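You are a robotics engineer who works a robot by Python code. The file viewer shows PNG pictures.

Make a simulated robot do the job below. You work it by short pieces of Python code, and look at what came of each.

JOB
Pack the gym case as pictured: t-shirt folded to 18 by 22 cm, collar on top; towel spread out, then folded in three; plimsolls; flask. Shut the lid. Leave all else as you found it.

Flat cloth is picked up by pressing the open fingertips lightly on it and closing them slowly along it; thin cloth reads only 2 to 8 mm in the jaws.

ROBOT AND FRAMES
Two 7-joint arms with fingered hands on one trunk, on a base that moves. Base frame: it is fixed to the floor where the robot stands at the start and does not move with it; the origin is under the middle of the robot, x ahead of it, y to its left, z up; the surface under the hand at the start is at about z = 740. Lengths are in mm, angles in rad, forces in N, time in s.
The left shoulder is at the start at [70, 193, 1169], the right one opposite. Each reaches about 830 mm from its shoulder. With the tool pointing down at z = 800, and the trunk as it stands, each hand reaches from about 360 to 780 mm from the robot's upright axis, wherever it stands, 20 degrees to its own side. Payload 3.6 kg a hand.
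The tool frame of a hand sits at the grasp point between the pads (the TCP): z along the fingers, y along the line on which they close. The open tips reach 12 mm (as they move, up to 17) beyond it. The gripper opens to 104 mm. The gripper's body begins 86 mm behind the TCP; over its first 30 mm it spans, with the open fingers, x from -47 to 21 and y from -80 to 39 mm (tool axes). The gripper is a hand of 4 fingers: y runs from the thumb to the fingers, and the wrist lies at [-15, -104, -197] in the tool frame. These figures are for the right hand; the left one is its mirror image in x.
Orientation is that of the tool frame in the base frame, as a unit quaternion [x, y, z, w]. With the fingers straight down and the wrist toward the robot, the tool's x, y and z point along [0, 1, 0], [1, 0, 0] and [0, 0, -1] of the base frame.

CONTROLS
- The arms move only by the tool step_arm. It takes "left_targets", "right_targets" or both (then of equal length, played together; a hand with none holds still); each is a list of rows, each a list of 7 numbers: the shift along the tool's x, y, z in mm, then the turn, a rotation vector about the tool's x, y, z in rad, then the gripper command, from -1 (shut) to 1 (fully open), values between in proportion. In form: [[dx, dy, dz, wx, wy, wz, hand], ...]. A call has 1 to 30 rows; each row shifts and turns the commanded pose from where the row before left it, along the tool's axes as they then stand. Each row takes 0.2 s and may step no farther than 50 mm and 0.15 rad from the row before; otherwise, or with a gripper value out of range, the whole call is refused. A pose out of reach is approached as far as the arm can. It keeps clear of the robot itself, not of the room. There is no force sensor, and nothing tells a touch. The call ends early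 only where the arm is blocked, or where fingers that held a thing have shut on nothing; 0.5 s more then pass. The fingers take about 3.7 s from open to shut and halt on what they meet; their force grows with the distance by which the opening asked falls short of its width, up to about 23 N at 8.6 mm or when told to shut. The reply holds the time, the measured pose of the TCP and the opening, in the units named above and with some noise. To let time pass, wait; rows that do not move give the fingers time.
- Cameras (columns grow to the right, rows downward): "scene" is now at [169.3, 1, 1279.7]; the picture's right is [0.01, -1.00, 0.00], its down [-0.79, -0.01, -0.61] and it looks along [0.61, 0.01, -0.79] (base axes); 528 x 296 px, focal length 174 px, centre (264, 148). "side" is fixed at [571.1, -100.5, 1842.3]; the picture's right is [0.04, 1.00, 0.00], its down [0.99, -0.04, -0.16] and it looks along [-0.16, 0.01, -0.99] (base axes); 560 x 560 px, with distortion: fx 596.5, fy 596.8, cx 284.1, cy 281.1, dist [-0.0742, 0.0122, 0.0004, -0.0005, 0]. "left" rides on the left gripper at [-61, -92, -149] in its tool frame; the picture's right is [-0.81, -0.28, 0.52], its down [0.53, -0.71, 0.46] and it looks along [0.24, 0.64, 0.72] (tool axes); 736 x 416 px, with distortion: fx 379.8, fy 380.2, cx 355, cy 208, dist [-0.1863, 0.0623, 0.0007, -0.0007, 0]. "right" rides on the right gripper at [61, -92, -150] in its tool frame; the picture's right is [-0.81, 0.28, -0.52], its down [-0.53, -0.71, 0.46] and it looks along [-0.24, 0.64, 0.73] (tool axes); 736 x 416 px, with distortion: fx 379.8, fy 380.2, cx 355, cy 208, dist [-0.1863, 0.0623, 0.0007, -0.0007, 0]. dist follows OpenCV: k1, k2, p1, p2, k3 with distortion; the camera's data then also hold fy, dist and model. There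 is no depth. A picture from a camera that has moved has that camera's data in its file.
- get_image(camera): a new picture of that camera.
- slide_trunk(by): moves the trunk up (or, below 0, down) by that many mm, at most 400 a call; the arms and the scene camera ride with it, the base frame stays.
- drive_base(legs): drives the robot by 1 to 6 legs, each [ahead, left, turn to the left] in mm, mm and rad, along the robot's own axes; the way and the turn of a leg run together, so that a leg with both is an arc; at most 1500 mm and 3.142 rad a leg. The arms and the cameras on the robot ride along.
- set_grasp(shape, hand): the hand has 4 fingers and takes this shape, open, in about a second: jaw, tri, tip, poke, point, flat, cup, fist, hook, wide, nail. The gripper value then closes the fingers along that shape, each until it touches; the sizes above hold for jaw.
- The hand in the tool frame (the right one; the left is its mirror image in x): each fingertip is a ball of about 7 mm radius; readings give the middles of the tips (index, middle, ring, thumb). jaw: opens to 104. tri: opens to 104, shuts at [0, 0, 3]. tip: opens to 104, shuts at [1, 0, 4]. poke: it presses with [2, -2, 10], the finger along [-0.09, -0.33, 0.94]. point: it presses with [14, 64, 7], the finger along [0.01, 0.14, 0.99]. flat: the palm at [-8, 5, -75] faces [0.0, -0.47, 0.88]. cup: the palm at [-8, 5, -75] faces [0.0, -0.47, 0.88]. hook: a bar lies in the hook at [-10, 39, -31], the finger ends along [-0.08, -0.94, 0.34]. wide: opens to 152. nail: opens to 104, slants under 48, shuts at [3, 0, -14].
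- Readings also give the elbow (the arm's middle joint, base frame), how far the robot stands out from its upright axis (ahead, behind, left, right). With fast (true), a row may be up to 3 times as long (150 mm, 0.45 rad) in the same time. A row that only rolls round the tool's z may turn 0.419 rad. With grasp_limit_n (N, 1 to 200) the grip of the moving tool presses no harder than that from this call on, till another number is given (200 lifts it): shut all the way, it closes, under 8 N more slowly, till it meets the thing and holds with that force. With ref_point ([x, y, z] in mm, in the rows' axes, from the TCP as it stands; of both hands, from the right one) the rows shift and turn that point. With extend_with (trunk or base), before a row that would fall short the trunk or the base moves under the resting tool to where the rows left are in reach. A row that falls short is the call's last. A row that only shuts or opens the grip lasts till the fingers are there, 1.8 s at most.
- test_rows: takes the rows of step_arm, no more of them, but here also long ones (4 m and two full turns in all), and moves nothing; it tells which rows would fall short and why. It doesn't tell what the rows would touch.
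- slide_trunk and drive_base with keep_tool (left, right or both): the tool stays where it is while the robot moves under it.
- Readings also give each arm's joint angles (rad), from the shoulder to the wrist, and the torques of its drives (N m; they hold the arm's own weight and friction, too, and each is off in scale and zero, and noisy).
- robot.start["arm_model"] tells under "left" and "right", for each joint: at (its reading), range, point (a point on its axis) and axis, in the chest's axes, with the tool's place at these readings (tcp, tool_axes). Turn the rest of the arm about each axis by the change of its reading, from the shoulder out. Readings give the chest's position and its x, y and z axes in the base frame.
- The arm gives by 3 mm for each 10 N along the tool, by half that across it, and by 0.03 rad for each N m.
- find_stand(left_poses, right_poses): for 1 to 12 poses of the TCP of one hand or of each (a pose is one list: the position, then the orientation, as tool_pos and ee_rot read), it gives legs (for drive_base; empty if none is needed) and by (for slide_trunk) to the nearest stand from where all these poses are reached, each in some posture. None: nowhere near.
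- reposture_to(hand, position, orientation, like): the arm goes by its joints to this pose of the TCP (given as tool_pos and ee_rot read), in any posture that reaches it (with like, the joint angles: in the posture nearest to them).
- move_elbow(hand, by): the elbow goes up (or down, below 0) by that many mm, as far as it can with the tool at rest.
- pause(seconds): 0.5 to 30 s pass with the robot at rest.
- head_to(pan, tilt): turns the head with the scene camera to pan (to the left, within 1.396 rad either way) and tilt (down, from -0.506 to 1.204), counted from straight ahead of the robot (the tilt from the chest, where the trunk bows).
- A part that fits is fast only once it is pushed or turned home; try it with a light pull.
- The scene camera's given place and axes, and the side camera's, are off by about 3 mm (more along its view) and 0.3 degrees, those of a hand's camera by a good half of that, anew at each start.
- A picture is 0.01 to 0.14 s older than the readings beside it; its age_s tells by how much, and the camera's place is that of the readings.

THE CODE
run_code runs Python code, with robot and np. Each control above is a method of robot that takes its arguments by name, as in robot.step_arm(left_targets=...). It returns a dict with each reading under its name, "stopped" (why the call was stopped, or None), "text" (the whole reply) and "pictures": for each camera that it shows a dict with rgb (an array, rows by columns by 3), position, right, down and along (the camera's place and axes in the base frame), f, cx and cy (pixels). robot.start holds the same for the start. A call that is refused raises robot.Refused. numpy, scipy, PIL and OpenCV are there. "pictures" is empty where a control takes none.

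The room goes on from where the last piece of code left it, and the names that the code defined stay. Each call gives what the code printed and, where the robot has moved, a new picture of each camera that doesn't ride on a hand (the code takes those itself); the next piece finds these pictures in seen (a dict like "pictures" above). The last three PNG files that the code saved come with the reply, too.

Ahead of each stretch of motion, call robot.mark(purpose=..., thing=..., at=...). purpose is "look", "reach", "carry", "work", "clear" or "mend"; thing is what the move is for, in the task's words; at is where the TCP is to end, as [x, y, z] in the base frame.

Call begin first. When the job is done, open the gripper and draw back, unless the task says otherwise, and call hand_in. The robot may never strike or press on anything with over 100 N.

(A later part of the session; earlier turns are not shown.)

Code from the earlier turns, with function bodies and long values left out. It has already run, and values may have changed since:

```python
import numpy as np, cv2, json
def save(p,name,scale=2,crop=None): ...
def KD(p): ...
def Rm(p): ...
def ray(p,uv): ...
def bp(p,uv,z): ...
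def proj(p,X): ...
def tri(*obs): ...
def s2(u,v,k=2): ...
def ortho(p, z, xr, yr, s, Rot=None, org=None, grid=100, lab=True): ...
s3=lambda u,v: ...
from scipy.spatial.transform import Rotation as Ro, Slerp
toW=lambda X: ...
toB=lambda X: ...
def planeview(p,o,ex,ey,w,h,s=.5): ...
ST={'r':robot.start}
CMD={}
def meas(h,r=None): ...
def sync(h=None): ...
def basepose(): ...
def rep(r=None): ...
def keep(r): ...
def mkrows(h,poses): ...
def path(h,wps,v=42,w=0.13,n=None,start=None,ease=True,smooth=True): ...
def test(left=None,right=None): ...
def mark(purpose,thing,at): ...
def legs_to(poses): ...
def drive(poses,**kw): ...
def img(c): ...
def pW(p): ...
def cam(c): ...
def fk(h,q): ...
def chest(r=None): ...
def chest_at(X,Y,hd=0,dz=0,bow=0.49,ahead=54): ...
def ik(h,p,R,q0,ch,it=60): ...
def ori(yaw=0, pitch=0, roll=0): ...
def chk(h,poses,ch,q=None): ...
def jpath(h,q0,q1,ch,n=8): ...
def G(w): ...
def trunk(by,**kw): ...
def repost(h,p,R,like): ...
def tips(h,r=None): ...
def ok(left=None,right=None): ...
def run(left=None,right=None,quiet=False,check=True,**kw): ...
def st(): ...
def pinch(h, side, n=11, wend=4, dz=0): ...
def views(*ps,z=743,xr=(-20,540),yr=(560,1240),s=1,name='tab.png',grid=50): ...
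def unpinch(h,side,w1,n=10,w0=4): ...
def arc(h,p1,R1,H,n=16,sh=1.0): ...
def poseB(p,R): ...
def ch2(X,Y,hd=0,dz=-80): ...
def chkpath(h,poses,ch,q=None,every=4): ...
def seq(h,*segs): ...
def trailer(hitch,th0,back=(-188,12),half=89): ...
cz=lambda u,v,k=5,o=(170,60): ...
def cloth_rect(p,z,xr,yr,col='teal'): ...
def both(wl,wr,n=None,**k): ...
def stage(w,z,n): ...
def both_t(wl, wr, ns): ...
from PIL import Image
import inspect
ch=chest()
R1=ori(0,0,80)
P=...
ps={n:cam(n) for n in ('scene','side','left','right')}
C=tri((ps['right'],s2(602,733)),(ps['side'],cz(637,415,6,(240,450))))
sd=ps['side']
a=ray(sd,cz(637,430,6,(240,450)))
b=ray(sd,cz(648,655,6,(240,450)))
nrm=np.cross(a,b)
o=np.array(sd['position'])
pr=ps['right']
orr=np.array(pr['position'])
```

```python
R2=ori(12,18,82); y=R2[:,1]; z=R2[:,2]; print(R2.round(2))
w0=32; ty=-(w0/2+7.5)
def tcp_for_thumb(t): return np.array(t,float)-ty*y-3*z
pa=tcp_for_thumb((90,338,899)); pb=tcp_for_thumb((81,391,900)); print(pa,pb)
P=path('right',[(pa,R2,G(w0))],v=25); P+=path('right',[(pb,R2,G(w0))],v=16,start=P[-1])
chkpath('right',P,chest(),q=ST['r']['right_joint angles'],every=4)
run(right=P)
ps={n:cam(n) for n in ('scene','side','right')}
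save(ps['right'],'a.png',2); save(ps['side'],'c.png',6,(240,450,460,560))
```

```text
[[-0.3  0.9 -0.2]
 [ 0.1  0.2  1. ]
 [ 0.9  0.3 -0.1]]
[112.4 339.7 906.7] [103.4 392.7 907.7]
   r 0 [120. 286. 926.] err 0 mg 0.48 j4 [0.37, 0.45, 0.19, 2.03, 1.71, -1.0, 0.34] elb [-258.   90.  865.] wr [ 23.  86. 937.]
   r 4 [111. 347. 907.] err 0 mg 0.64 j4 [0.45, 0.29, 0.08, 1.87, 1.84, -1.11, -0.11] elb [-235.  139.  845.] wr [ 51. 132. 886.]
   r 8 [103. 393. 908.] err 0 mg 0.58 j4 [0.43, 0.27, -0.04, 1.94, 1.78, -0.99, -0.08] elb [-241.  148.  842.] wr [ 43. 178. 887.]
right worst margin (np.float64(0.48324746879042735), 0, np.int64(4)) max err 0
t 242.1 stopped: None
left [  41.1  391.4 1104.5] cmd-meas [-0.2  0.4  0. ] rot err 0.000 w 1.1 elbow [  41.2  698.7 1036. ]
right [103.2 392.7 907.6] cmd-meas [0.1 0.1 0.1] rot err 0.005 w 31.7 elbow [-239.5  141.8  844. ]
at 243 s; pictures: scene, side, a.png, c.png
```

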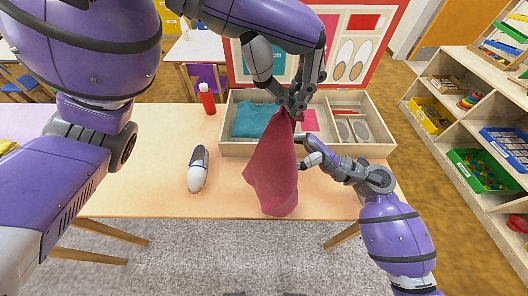

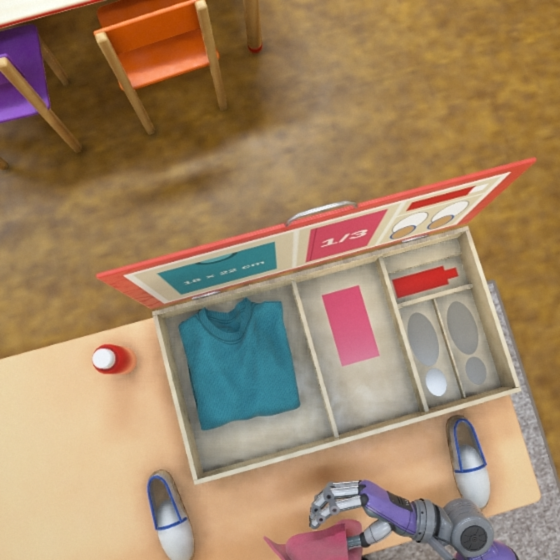

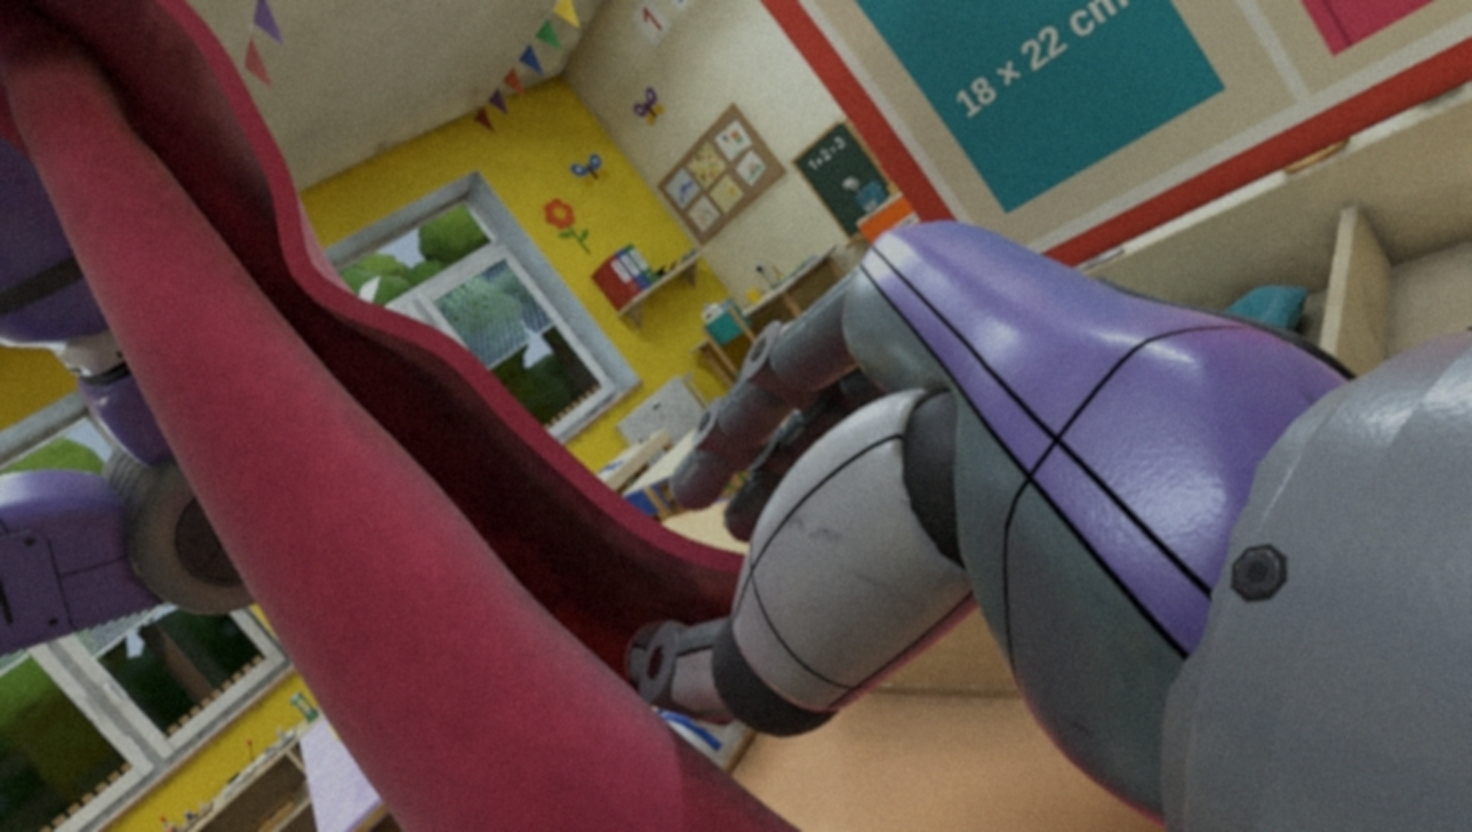

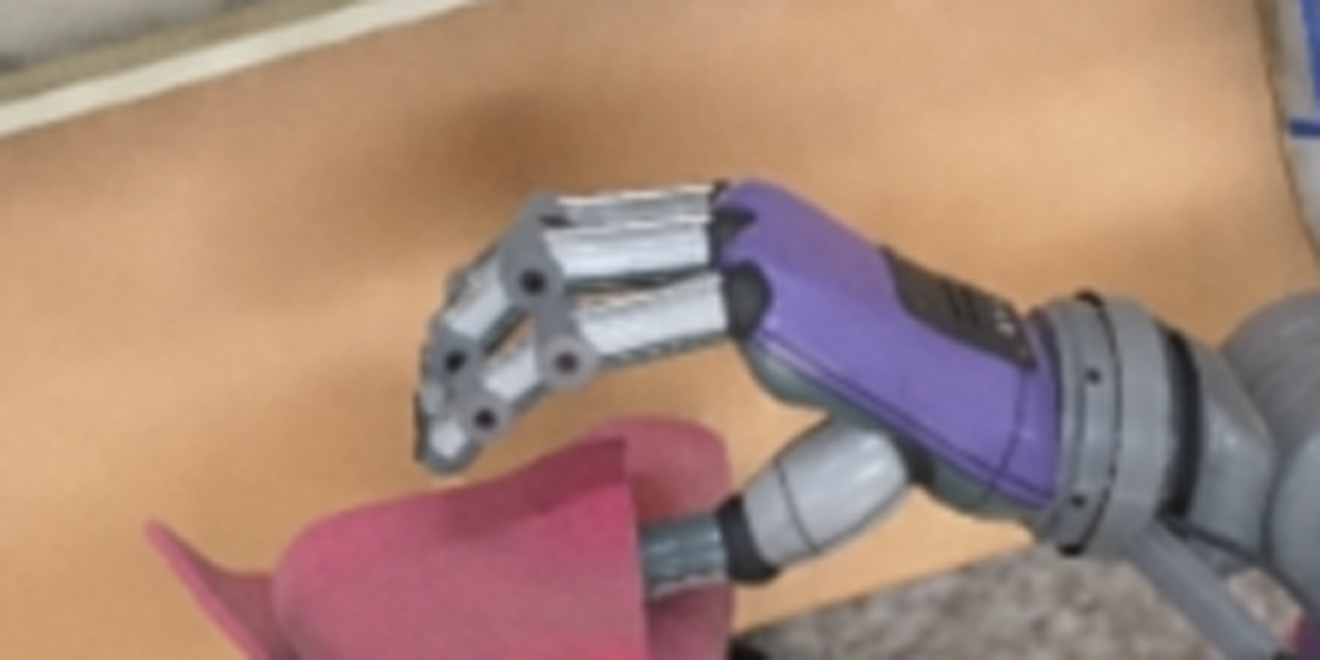

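```python
p0,R0_,g=CMD['right']; n=7; P=[]
for i in range(1,n+1):
    w=32*(1-i/n); P.append((p0-R0_[:,1]*12*i/n,R0_,G(w)))
P+=[P[-1]]*2
run(right=P); st()
ps={n:cam(n) for n in ('scene','side','right')}
save(ps['right'],'a.png',2); save(ps['side'],'c.png',6,(240,450,460,560))
```

```text
t 245.4 stopped: None
left [  41.1  391.3 1104.5] cmd-meas [-0.2  0.5  0. ] rot err 0.000 w 1.1 elbow [  41.2  698.7 1036. ]
right [ 92.2 390.1 904.5] cmd-meas [-0.   0.2 -0.5] rot err 0.005 w 0.0 elbow [-251.1  140.5  845. ]
left tips [[-7.6, 1.9, 2.8], [11.8, 6.7, 3.3], [28.3, 2.1, 0.9], [0.8, 2.3, -1.1]] 
  W [[33.7, 388.4, 1102.2], [53.4, 384.9, 1102.7], [69.5, 391.0, 1104.1], [42.0, 389.4, 1106.1]] tau [13.42, 2.04, 5.03, -0.32, -0.33, 0.57, -0.01]
right tips [[5.3, 5.6, 4.9], [-10.9, 4.5, 5.1], [-26.7, 0.1, -0.3], [0.8, -9.8, 4.1]] 
  W [[94.8, 396.5, 910.6], [99.2, 395.3, 895.0], [101.2, 387.9, 879.5], [82.2, 392.2, 901.7]] tau [6.3, 3.25, 1.57, 5.91, 0.87, 0.23, -0.07]
at 246 s; pictures: scene, side, a.png, c.png
```

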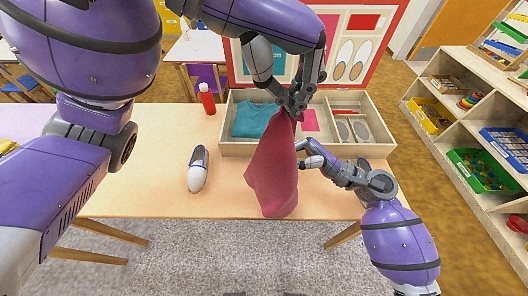

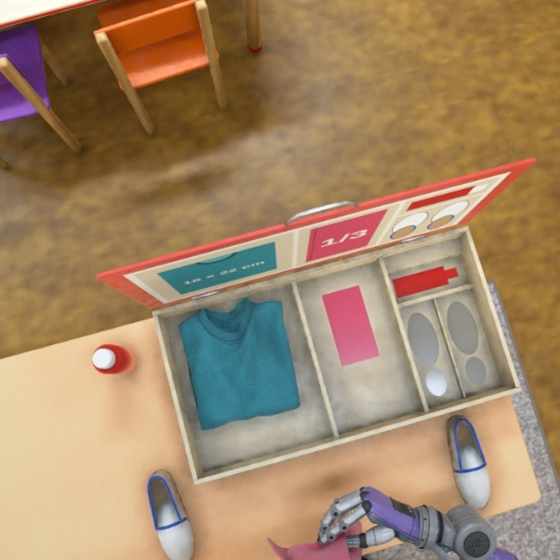

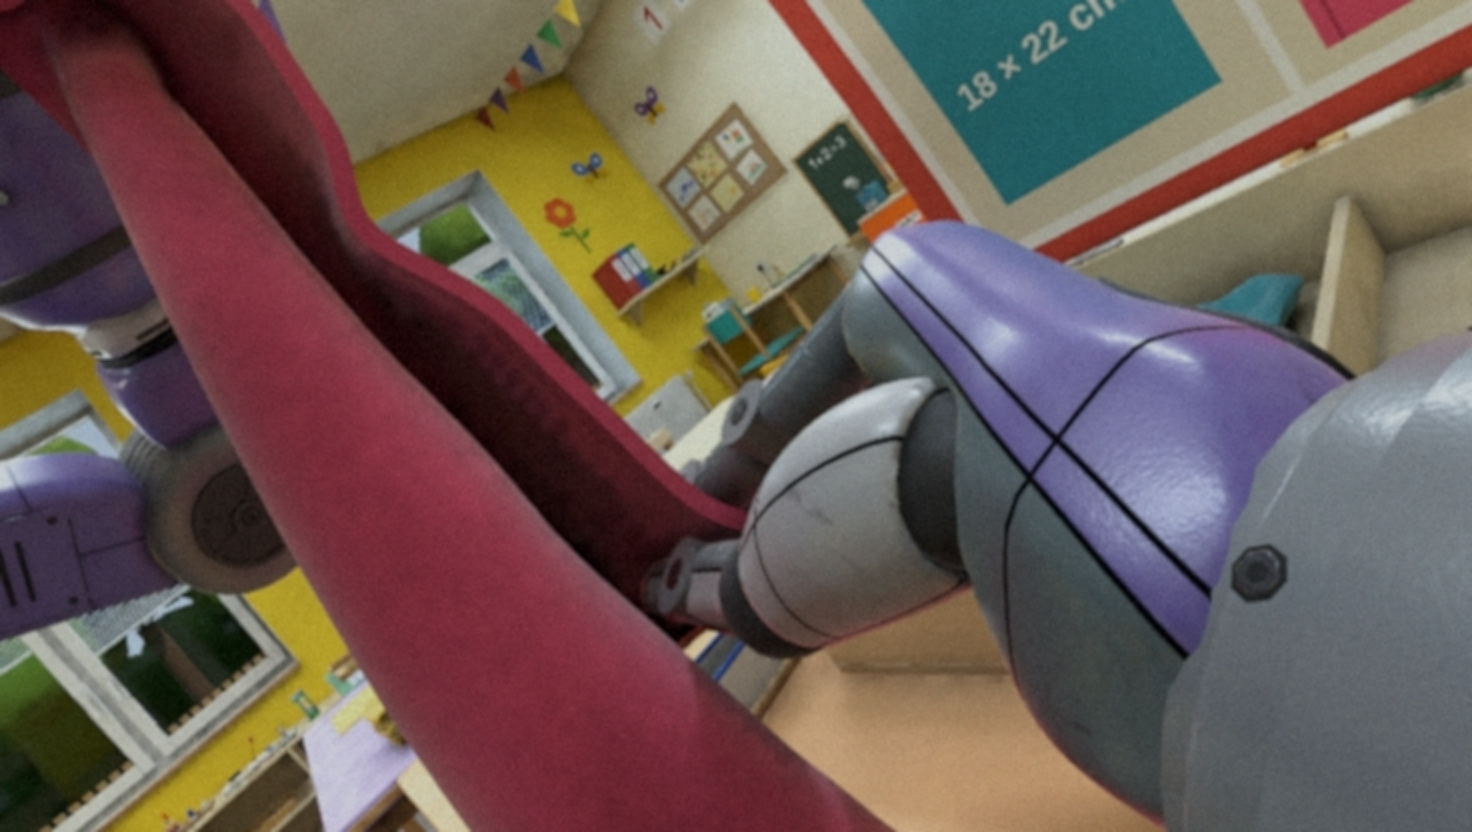

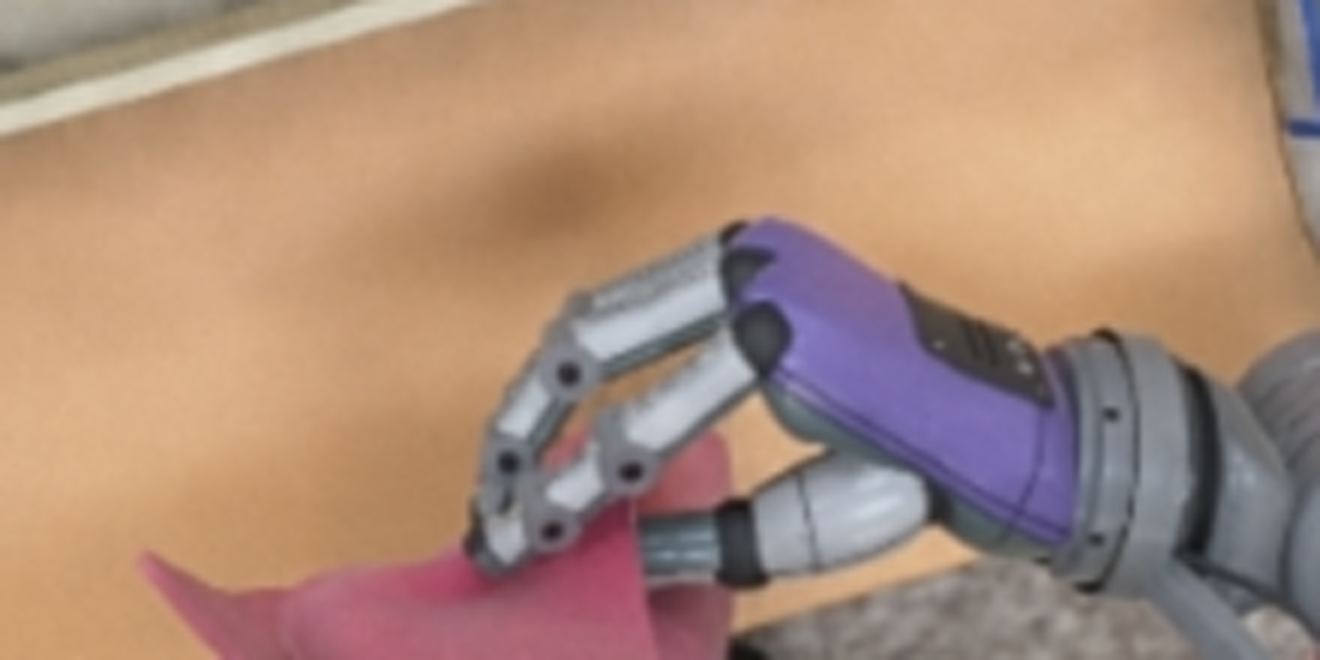

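```python
pl0,Rl0,_=CMD['left']; pr0,Rr0,_=CMD['right']
pl1=np.array([55,391,1155.]); Rl1=ori(-86,10,0); Rr1=ori(62,14,0)
n=16; sl=Slerp([0,1],Ro.from_matrix([Rr0,Rr1])); sll=Slerp([0,1],Ro.from_matrix([Rl0,Rl1]))
d0=pr0-pl0; r0=np.linalg.norm(d0); a0=np.arctan2(d0[0],-d0[2]); print(r0,np.degrees(a0))
L=[];Rr=[]
for i in range(1,n+1):
    u=i/n; u=.4*u+.6*(3*u*u-2*u**3)
    pl=pl0+(pl1-pl0)*u**2; a=a0+(np.pi/2-a0)*u; r_=r0+(188-r0)*min(1,u*4)
    L.append((pl,sll(u).as_matrix(),-1)); Rr.append((pl+r_*np.array([np.sin(a),0,-np.cos(a)]),sl(u).as_matrix(),-1))
chkpath('right',Rr,chest(),q=ST['r']['right_joint angles'],every=3); chkpath('left',L,chest(),q=ST['r']['left_joint angles'],every=8)
print(ok(L,Rr))
```

```text
207.0116481106687 14.348643487933593
   r 0 [100. 392. 909.] err 0 mg 0.56 j4 [0.44, 0.3, -0.05, 1.96, 1.77, -0.99, -0.09] elb [-240.  139.  845.] wr [ 43. 176. 895.]
   r 3 [135. 392. 938.] err 0 mg 0.56 j4 [0.65, 0.41, -0.13, 1.95, 1.66, -1.01, -0.01] elb [-177.  110.  863.] wr [ 89. 174. 958.]
   r 6 [179. 392. 983.] err 0 mg 0.62 j4 [1.0, 0.53, -0.29, 1.89, 1.58, -1.08, 0.04] elb [-93.  81. 914.] wr [ 142.  181. 1050.]
   r 9 [ 216.  391. 1045.] err 0 mg 0.73 j4 [1.42, 0.6, -0.53, 1.78, 1.56, -1.17, 0.03] elb [ -20.   66. 1000.] wr [ 179.  203. 1160.]
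   r 12 [ 237.  391. 1110.] err 0 mg 0.75 j6 [1.82, 0.61, -0.77, 1.66, 1.59, -1.26, -0.03] elb [  19.   68. 1092.] wr [ 190.  232. 1260.]
   r 15 [ 243.  391. 1155.] err 0 mg 0.69 j6 [2.05, 0.58, -0.91, 1.58, 1.62, -1.32, -0.1] elb [  30.   78. 1151.] wr [ 186.  252. 1321.]
right worst margin (np.float64(0.5550846223726491), 0, np.int64(4)) max err 0
   l 0 [  41.  392. 1105.] err 0 mg 0.32 j4 [1.94, 0.63, -0.91, 2.2, 1.75, -1.25, 0.09] elb [  25.  781. 1123.] wr [  46.  536. 1276.]
   l 8 [  46.  392. 1122.] err 0 mg 0.37 j4 [2.02, 0.62, -0.93, 2.14, 1.8, -1.27, 0.08] elb [  28.  776. 1142.] wr [  51.  532. 1296.]
   l 15 [  55.  391. 1155.] err 0 mg 0.48 j4 [2.09, 0.57, -0.9, 2.04, 1.86, -1.34, 0.07] elb [  35.  763. 1163.] wr [  60.  529. 1331.]
left worst margin (np.float64(0.3172130659894439), 0, np.int64(4)) max err 0
True
at 247 s; pictures: scene, side
```

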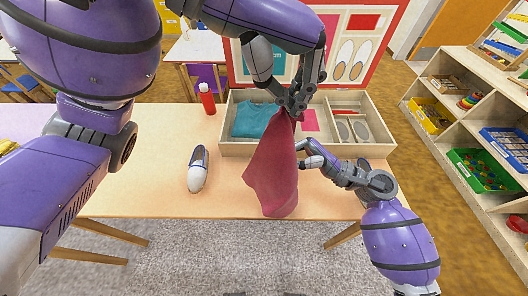

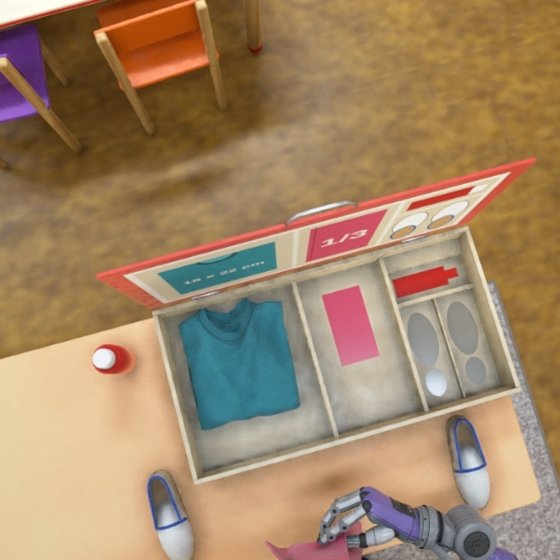

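```python
mark('mend','towel, second corner up beside the first',Rr[-1][0])
run(L,Rr,check=False); st()
ps={n:cam(n) for n in ('scene','side','left','right')}
Image.fromarray(np.vstack([ps['left']['rgb'],ps['right']['rgb']])).resize((736*3//2,416*3)).save('wr.png')
save(ps['scene'],'b.png',3)
```

```text
t 250.9 stopped: None
left [  55.2  390.5 1154.6] cmd-meas [-0.2  0.5  0.4] rot err 0.003 w 1.1 elbow [  58.   695.7 1095. ]
right [ 242.5  391.1 1155.3] cmd-meas [ 0.5 -0.1 -0.3] rot err 0.001 w 0.0 elbow [  48.3  124.2 1101. ]
left tips [[-7.6, 1.9, 2.8], [11.8, 6.7, 3.3], [28.3, 2.1, 0.9], [0.8, 2.3, -1.1]] 
  W [[47.8, 387.6, 1152.2], [67.4, 384.2, 1152.5], [83.6, 390.2, 1154.0], [56.1, 388.5, 1156.1]] tau [13.8, 2.69, 5.74, -0.37, -0.34, 0.54, 0.03]
right tips [[8.6, 6.9, 5.1], [-10.0, 2.5, 4.2], [-26.7, 0.1, -0.3], [1.8, -3.3, 3.1]] 
  W [[238.6, 402.1, 1152.0], [253.0, 389.4, 1151.8], [266.1, 378.6, 1155.6], [239.8, 389.8, 1151.5]] tau [16.14, 1.46, 4.08, 2.12, 0.17, 0.98, -0.01]
at 252 s; pictures: scene, side, wr.png, b.png
```

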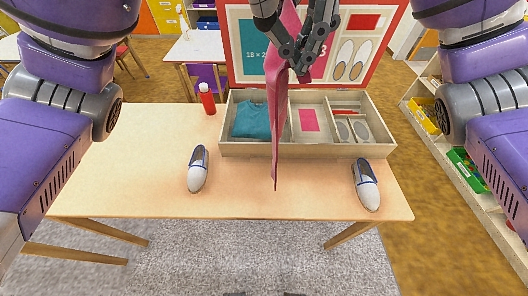

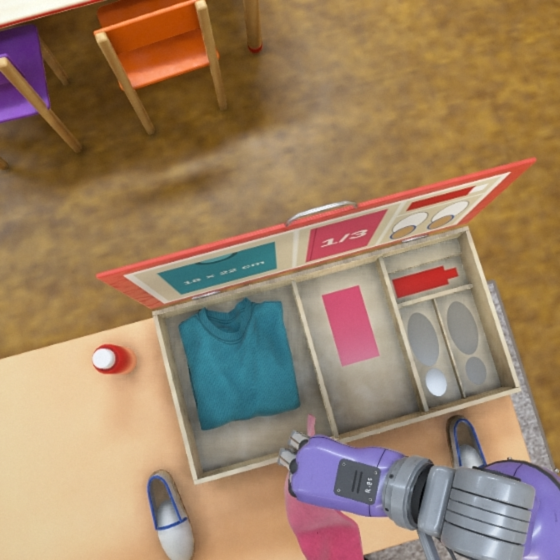

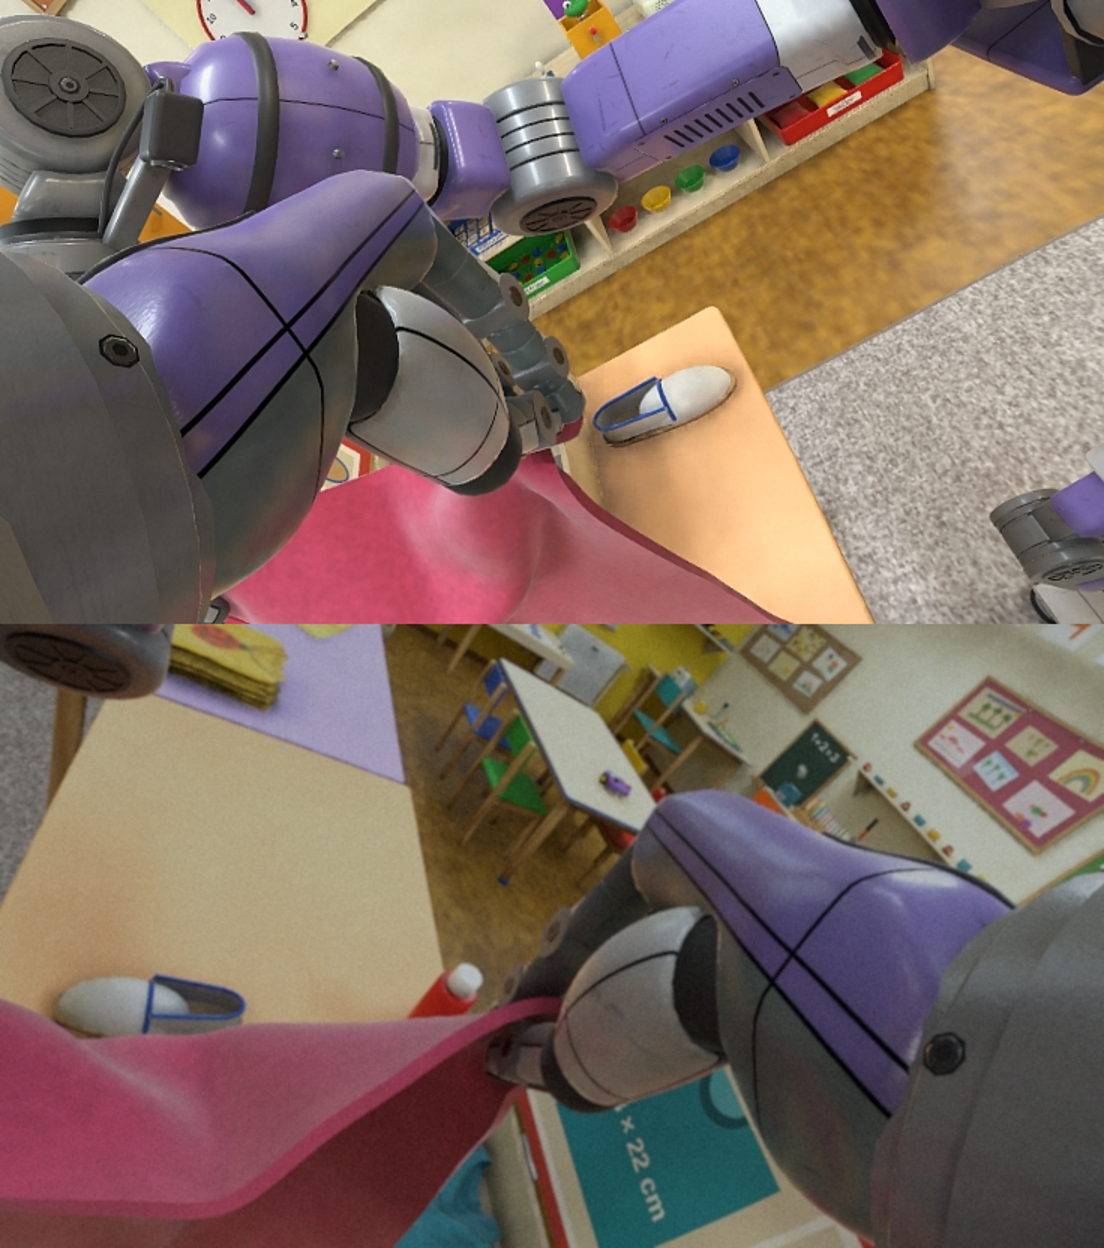

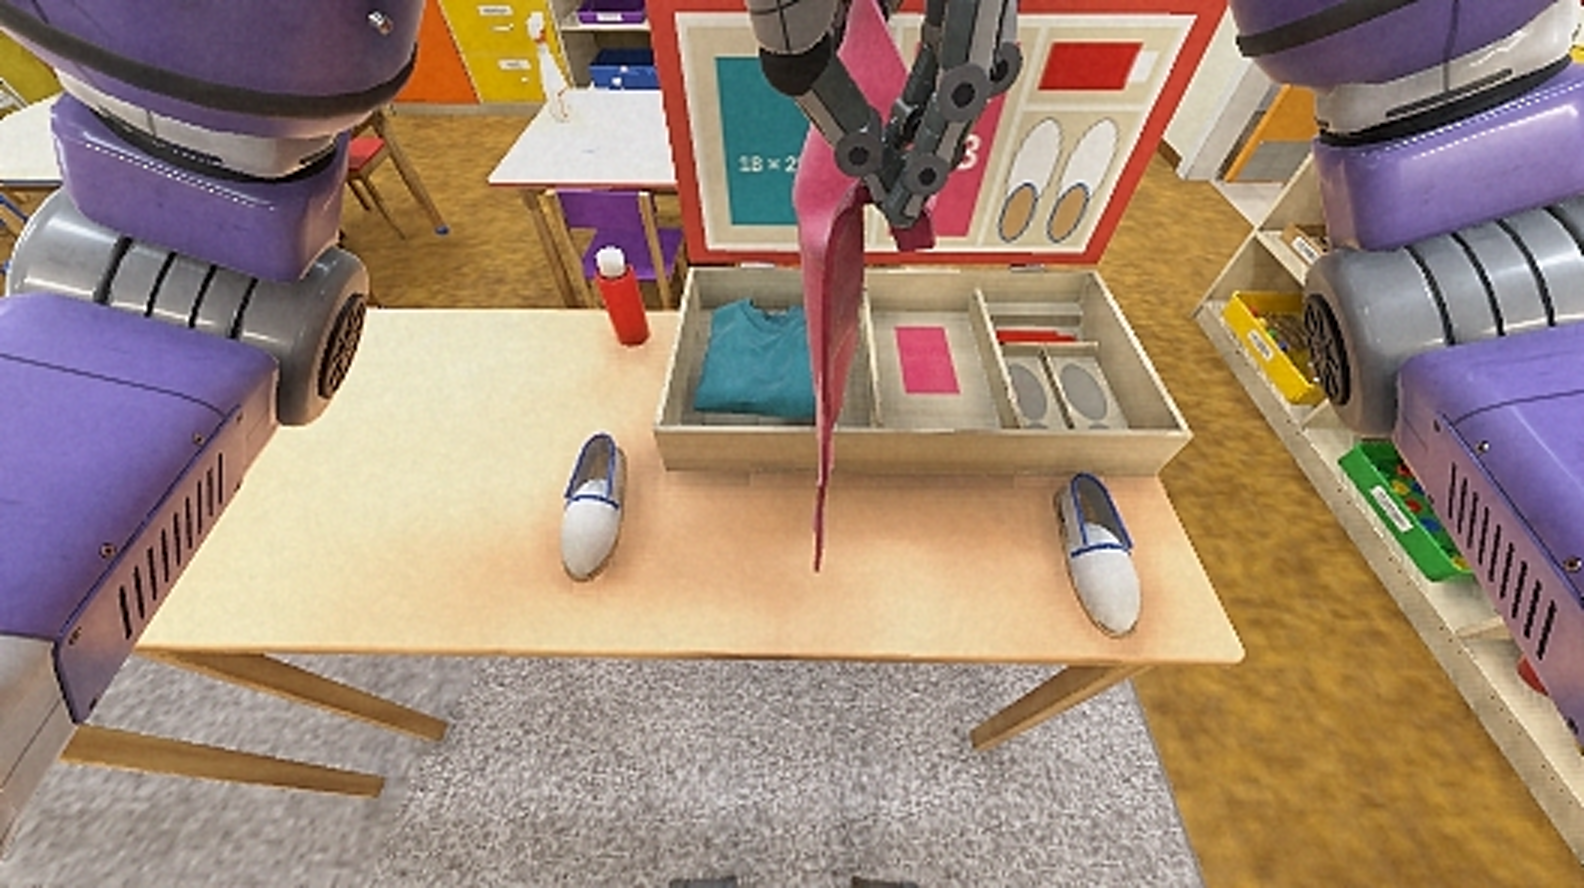

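```python
sc=ps['scene']
for uv in [(440,735),(380,785),(980,742),(675,882),(940,882)]: print(uv,bp(sc,s2(*uv,3),0).round(),bp(sc,s2(*uv,3),250).round())
v=ray(sc,s2(818,572,3)); o=np.array(sc['position']); print([ (o+v*(x-o[0])/v[0]).round() for x in (30,45,60)])
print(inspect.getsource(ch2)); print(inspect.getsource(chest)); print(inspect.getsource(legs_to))
print(robot.start['stands out'])
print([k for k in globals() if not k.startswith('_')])
```

```text
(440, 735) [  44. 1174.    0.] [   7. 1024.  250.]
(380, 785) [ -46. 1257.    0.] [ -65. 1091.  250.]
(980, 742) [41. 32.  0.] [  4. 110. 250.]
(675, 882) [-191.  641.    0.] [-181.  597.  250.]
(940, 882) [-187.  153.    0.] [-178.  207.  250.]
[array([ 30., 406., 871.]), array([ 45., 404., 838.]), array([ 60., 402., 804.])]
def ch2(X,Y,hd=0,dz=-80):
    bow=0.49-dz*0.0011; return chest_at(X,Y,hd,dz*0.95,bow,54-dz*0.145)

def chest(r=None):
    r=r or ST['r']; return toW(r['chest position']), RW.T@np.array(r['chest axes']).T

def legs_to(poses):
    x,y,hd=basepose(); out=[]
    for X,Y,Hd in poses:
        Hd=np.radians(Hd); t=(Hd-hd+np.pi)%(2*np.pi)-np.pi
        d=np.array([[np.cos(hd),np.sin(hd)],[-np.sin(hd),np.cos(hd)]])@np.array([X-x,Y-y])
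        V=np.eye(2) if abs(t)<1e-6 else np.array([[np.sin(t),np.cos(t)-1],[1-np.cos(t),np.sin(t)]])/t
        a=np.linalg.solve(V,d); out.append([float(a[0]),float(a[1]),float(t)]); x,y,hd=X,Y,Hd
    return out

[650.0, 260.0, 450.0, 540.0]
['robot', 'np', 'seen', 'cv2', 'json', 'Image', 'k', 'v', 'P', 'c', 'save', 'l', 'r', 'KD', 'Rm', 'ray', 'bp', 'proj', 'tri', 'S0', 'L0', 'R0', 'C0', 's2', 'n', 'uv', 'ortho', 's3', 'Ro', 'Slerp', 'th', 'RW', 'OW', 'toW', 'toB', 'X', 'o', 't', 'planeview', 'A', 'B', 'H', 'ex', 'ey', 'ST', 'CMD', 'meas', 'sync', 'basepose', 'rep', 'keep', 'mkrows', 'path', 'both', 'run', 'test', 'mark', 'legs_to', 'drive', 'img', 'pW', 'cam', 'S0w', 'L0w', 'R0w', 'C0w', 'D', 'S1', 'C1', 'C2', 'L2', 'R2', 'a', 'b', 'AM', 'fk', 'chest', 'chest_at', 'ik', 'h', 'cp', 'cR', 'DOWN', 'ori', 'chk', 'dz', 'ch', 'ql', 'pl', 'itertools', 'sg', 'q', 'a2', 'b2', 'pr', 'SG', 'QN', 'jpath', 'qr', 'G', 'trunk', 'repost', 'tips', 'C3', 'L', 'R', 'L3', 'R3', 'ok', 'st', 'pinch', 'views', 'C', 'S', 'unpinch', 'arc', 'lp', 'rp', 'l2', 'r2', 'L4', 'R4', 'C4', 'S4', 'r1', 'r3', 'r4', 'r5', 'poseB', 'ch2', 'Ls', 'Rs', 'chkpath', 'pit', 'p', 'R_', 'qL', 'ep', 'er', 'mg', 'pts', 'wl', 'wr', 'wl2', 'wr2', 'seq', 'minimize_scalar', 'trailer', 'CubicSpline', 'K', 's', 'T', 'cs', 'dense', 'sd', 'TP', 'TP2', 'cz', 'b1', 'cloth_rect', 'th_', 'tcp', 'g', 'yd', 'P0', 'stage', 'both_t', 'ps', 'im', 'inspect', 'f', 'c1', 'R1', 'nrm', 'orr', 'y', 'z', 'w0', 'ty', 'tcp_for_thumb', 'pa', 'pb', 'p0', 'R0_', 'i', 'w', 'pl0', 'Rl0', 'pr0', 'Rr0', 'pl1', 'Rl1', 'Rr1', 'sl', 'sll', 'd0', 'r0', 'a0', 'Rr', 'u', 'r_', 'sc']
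at 252 s; pictures: none, as the robot has not moved
```

```python
BX,BY=-262,965
b=basepose(); sh=np.array([BX-b[0],BY-b[1],0]); cp,cR=chest(); chN=(cp+sh,cR)
sl_=[CMD['left'][0]+sh,CMD['left'][1],-1]; sr_=[CMD['right'][0]+sh,CMD['right'][1],-1]
def laydown():
    yz=[(1130,1098),(1095,1040),(1000,925),(900,820),(838,778),(808,762)]
    xl=[118,120,120,120,119,118]; dx=[188,190,192,195,198,200]
    yl=[-80,-82,-86,-88,-88,-88]; pl=[10,10,8,6,4,2]; yr=[62,64,68,72,74,75]; pr=[16,16,18,20,22,24]
    wl=[((x,y,z-(4 if z<790 else 0)),ori(a,p)) for (y,z),x,a,p in zip(yz,xl,yl,pl)]
    wr=[((x+d,y,z),ori(a,p)) for (y,z),x,d,a,p in zip(yz,xl,dx,yr,pr)]
    return wl,wr
wl,wr=laydown()
chkpath('left',path('left',wl,start=sl_),chN,q=ST['r']['left_joint angles'],every=3)
chkpath('right',path('right',wr,start=sr_),chN,q=ST['r']['right_joint angles'],every=3)
```

```text
l 0 [ 109.  962. 1155.] err 0 mg 0.45 j4 [2.06, 0.65, -0.85, 2.06, 1.91, -1.37, 0.02] elb [  74. 1327. 1156.] wr [ 113. 1099. 1331.]
   l 3 [ 113. 1081. 1139.] err 0 mg 0.42 j4 [1.91, 1.02, -0.71, 2.09, 2.1, -1.43, -0.25] elb [  -6. 1411. 1134.] wr [ 112. 1219. 1315.]
   l 6 [ 117. 1128. 1108.] err 0 mg 0.40 j4 [1.74, 1.19, -0.64, 2.11, 2.14, -1.4, -0.4] elb [ -55. 1439. 1121.] wr [ 110. 1266. 1284.]
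   l 9 [ 120. 1098. 1045.] err 0 mg 0.31 j4 [1.57, 1.16, -0.68, 2.21, 1.99, -1.27, -0.43] elb [ -54. 1434. 1094.] wr [ 115. 1236. 1221.]
   l 12 [ 120. 1046.  978.] err 0 mg 0.26 j4 [1.51, 1.03, -0.85, 2.25, 1.76, -1.16, -0.37] elb [ -27. 1411. 1063.] wr [ 121. 1181. 1156.]
   l 15 [120. 990. 914.] err 0 mg 0.30 j4 [1.49, 0.86, -1.04, 2.22, 1.51, -1.08, -0.31] elb [   4. 1375. 1030.] wr [ 126. 1121. 1095.]
   l 18 [120. 933. 851.] err 0 mg 0.41 j4 [1.43, 0.67, -1.19, 2.1, 1.29, -1.03, -0.27] elb [  26. 1327.  992.] wr [ 129. 1060. 1035.]
   l 21 [120. 869. 795.] err 0 mg 0.60 j4 [1.37, 0.45, -1.27, 1.91, 1.11, -1.01, -0.25] elb [  38. 1264.  956.] wr [130. 991. 983.]
   l 24 [118. 808. 758.] err 0 mg 0.62 j2 [1.34, 0.22, -1.33, 1.7, 0.99, -1.02, -0.22] elb [  44. 1196.  938.] wr [129. 920. 951.]
left worst margin (np.float64(0.25894641466339685), 12, np.int64(4)) max err 0
   r 0 [ 297.  961. 1155.] err 0 mg 0.70 j6 [2.06, 0.51, -0.93, 1.56, 1.58, -1.31, -0.05] elb [  93.  637. 1153.] wr [ 240.  822. 1320.]
   r 3 [ 300. 1081. 1139.] err 0 mg 0.64 j2 [2.1, 0.24, -1.05, 1.44, 1.42, -1.19, 0.08] elb [ 118.  720. 1161.] wr [ 242.  939. 1303.]
   r 6 [ 305. 1128. 1108.] err 0 mg 0.54 j2 [2.06, 0.14, -1.11, 1.37, 1.34, -1.1, 0.11] elb [ 123.  752. 1149.] wr [ 246.  985. 1270.]
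   r 9 [ 310. 1099. 1046.] err 0 mg 0.64 j2 [1.92, 0.24, -1.12, 1.47, 1.32, -1.03, 0.03] elb [ 116.  720. 1105.] wr [ 255.  953. 1206.]
   r 12 [ 311. 1047.  979.] err 0 mg 0.79 j2 [1.74, 0.39, -1.08, 1.56, 1.35, -0.96, -0.15] elb [  94.  675. 1054.] wr [ 261.  897. 1137.]
   r 15 [312. 991. 915.] err 0 mg 0.90 j2 [1.55, 0.5, -1.0, 1.56, 1.44, -0.92, -0.42] elb [  62.  641. 1011.] wr [ 267.  836. 1070.]
   r 18 [314. 934. 852.] err 0 mg 0.96 j2 [1.36, 0.55, -0.86, 1.47, 1.56, -0.94, -0.76] elb [ 28. 624. 974.] wr [ 274.  775. 1003.]
   r 21 [316. 870. 798.] err 0 mg 0.94 j6 [1.21, 0.54, -0.66, 1.28, 1.66, -1.07, -1.13] elb [  3. 624. 947.] wr [281. 705. 945.]
   r 24 [318. 808. 762.] err 0 mg 0.75 j6 [1.17, 0.5, -0.46, 1.01, 1.71, -1.26, -1.45] elb [  0. 632. 938.] wr [287. 634. 900.]
right worst margin (np.float64(0.539520402901213), 6, np.int64(2)) max err 0
at 252 s; pictures: none, as the robot has not moved
```

```python
mark('carry','towel, to spread it on the free part of the table',(118,808,758))
drive([(BX,BY,0)]); st()
ps={n:cam(n) for n in ('scene','right')}
save(ps['scene'],'a.png',2)
assert ST['r']['stopped'] is None and ST['r']['left_fingertips'][1][1]>5.5 and ST['r']['right_fingertips'][3][1]<2
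wl,wr=laydown()
D=both_t(wl,wr,[7,3,5,5,3,3])
run(**D); st()
ps={n:cam(n) for n in ('scene','left','right')}
save(ps['scene'],'b.png',3)
Image.fromarray(np.vstack([ps['left']['rgb'],ps['right']['rgb']])).resize((736*3//2,416*3)).save('wr.png')
```

```text
base -263.8 960.2 0.06 None
left tips [[-7.6, 1.9, 2.8], [11.8, 6.7, 3.3], [28.3, 2.1, 0.9], [0.8, 2.3, -1.1]] 
  W [[101.0, 926.4, 1152.4], [120.7, 923.1, 1152.7], [136.7, 929.3, 1154.3], [109.3, 927.4, 1156.3]] tau [13.62, 2.61, 5.59, -0.96, -0.43, 0.56, 0.06]
right tips [[8.6, 6.9, 5.1], [-10.0, 2.5, 4.2], [-26.7, 0.1, -0.3], [1.8, -3.3, 3.1]] 
  W [[291.8, 942.1, 1152.0], [306.2, 929.5, 1151.9], [319.4, 918.7, 1155.7], [293.0, 929.8, 1151.5]] tau [16.31, 1.14, 4.07, 2.09, 0.18, 0.87, -0.02]
Traceback (most recent call last):
  File "code90", line 8, in <module>
    run(**D); st()
    ~~~^^^^^
  File "code14", line 26, in run
    r=keep(robot.step_arm(**{h+'_targets':mkrows(h,D[h][i:i+30]) for h in D},**kw))
           ~~~~~~~~~~~~~~^^^^^^^^^^^^^^^^^^^^^^^^^^^^^^^^^^^^^^^^^^^^^^^^^^^^^^^^^
Refused: row 1 steps farther than a row can; nothing moved
at 259 s; pictures: scene, side, a.png
```

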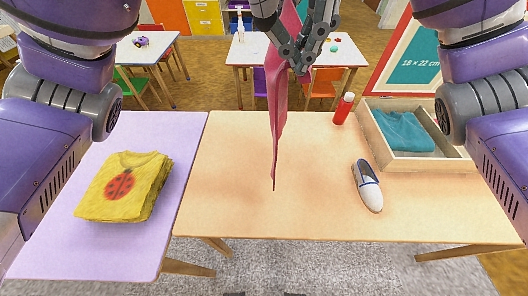

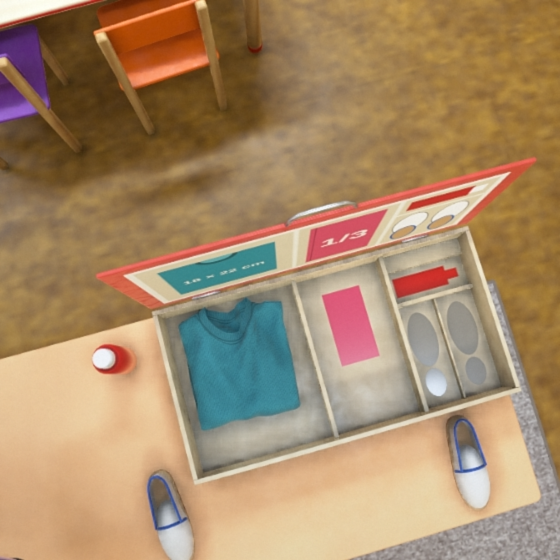

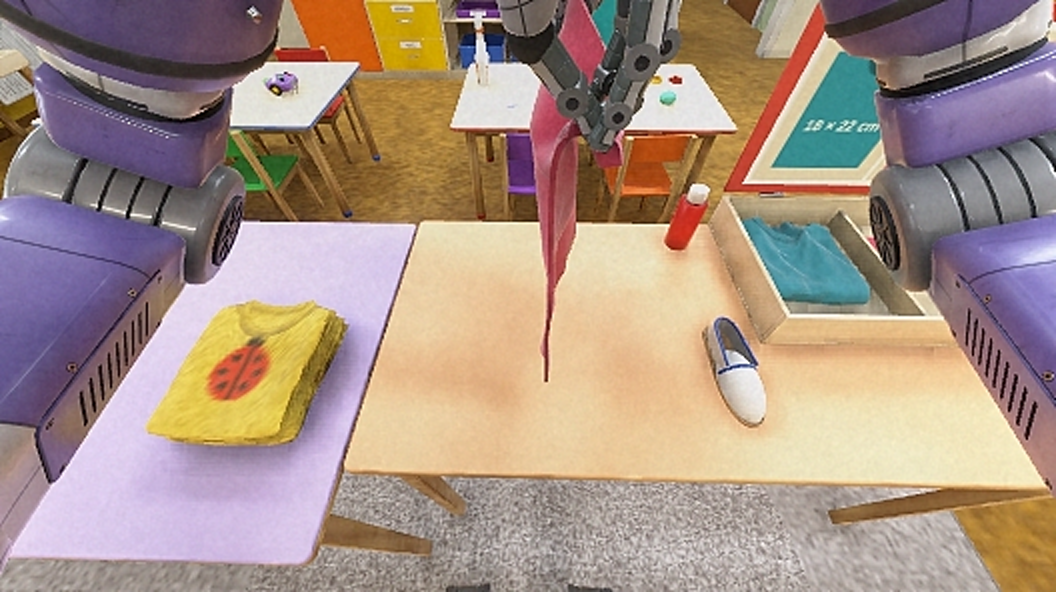

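```python
wl,wr=laydown()
wl=[(CMD['left'][0]+[1,14,0],CMD['left'][1])]+wl; wr=[(CMD['right'][0]+[1,14,0],CMD['right'][1])]+wr
D=both_t(wl,wr,[1,7,3,5,5,3,3])
print([np.linalg.norm(np.diff([CMD[h][0]]+[q[0] for q in D[h]],axis=0),axis=1).round() for h in D])
run(**D); st()
ps={n:cam(n) for n in ('scene','left','right')}
save(ps['scene'],'b.png',3)
Image.fromarray(np.vstack([ps['left']['rgb'],ps['right']['rgb']])).resize((736*3//2,416*3)).save('wr.png')
```

```text
[array([14., 23., 32., 36., 37., 33., 25., 15., 17., 25., 27., 27., 30.,
       31., 31., 30., 30., 30., 29., 29., 28., 28., 28., 21., 15., 12.,
        7.]), array([14., 23., 32., 36., 36., 32., 25., 15., 17., 25., 27., 27., 30.,
       31., 31., 30., 30., 30., 30., 29., 27., 28., 27., 21., 15., 12.,
        7.])]
t 266.0 stopped: None
left [117.4 808.5 757.5] cmd-meas [ 0.6 -0.5  0.5] rot err 0.005 w 1.1 elbow [  -4.9 1170.5  892. ]
right [317.9 808.3 761.9] cmd-meas [ 0.1 -0.3  0.1] rot err 0.006 w 0.0 elbow [  1.2 626.  939. ]
left tips [[-7.6, 1.9, 2.8], [11.8, 6.7, 3.3], [28.3, 2.1, 0.9], [0.8, 2.3, -1.1]] 
  W [[109.9, 806.3, 754.7], [129.4, 802.1, 754.5], [145.7, 807.3, 756.8], [118.3, 806.3, 758.7]] tau [10.24, 0.57, 5.09, 3.19, -0.08, 0.47, 0.02]
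right tips [[8.6, 6.9, 5.1], [-10.0, 2.5, 4.2], [-26.7, 0.1, -0.3], [1.8, -3.3, 3.1]] 
  W [[311.7, 818.6, 760.0], [328.6, 809.6, 759.0], [343.7, 801.4, 762.2], [315.7, 807.1, 757.7]] tau [15.06, 4.85, 3.89, 4.96, 0.79, 0.14, 0.07]
at 266 s; pictures: scene, side, b.png, wr.png
```

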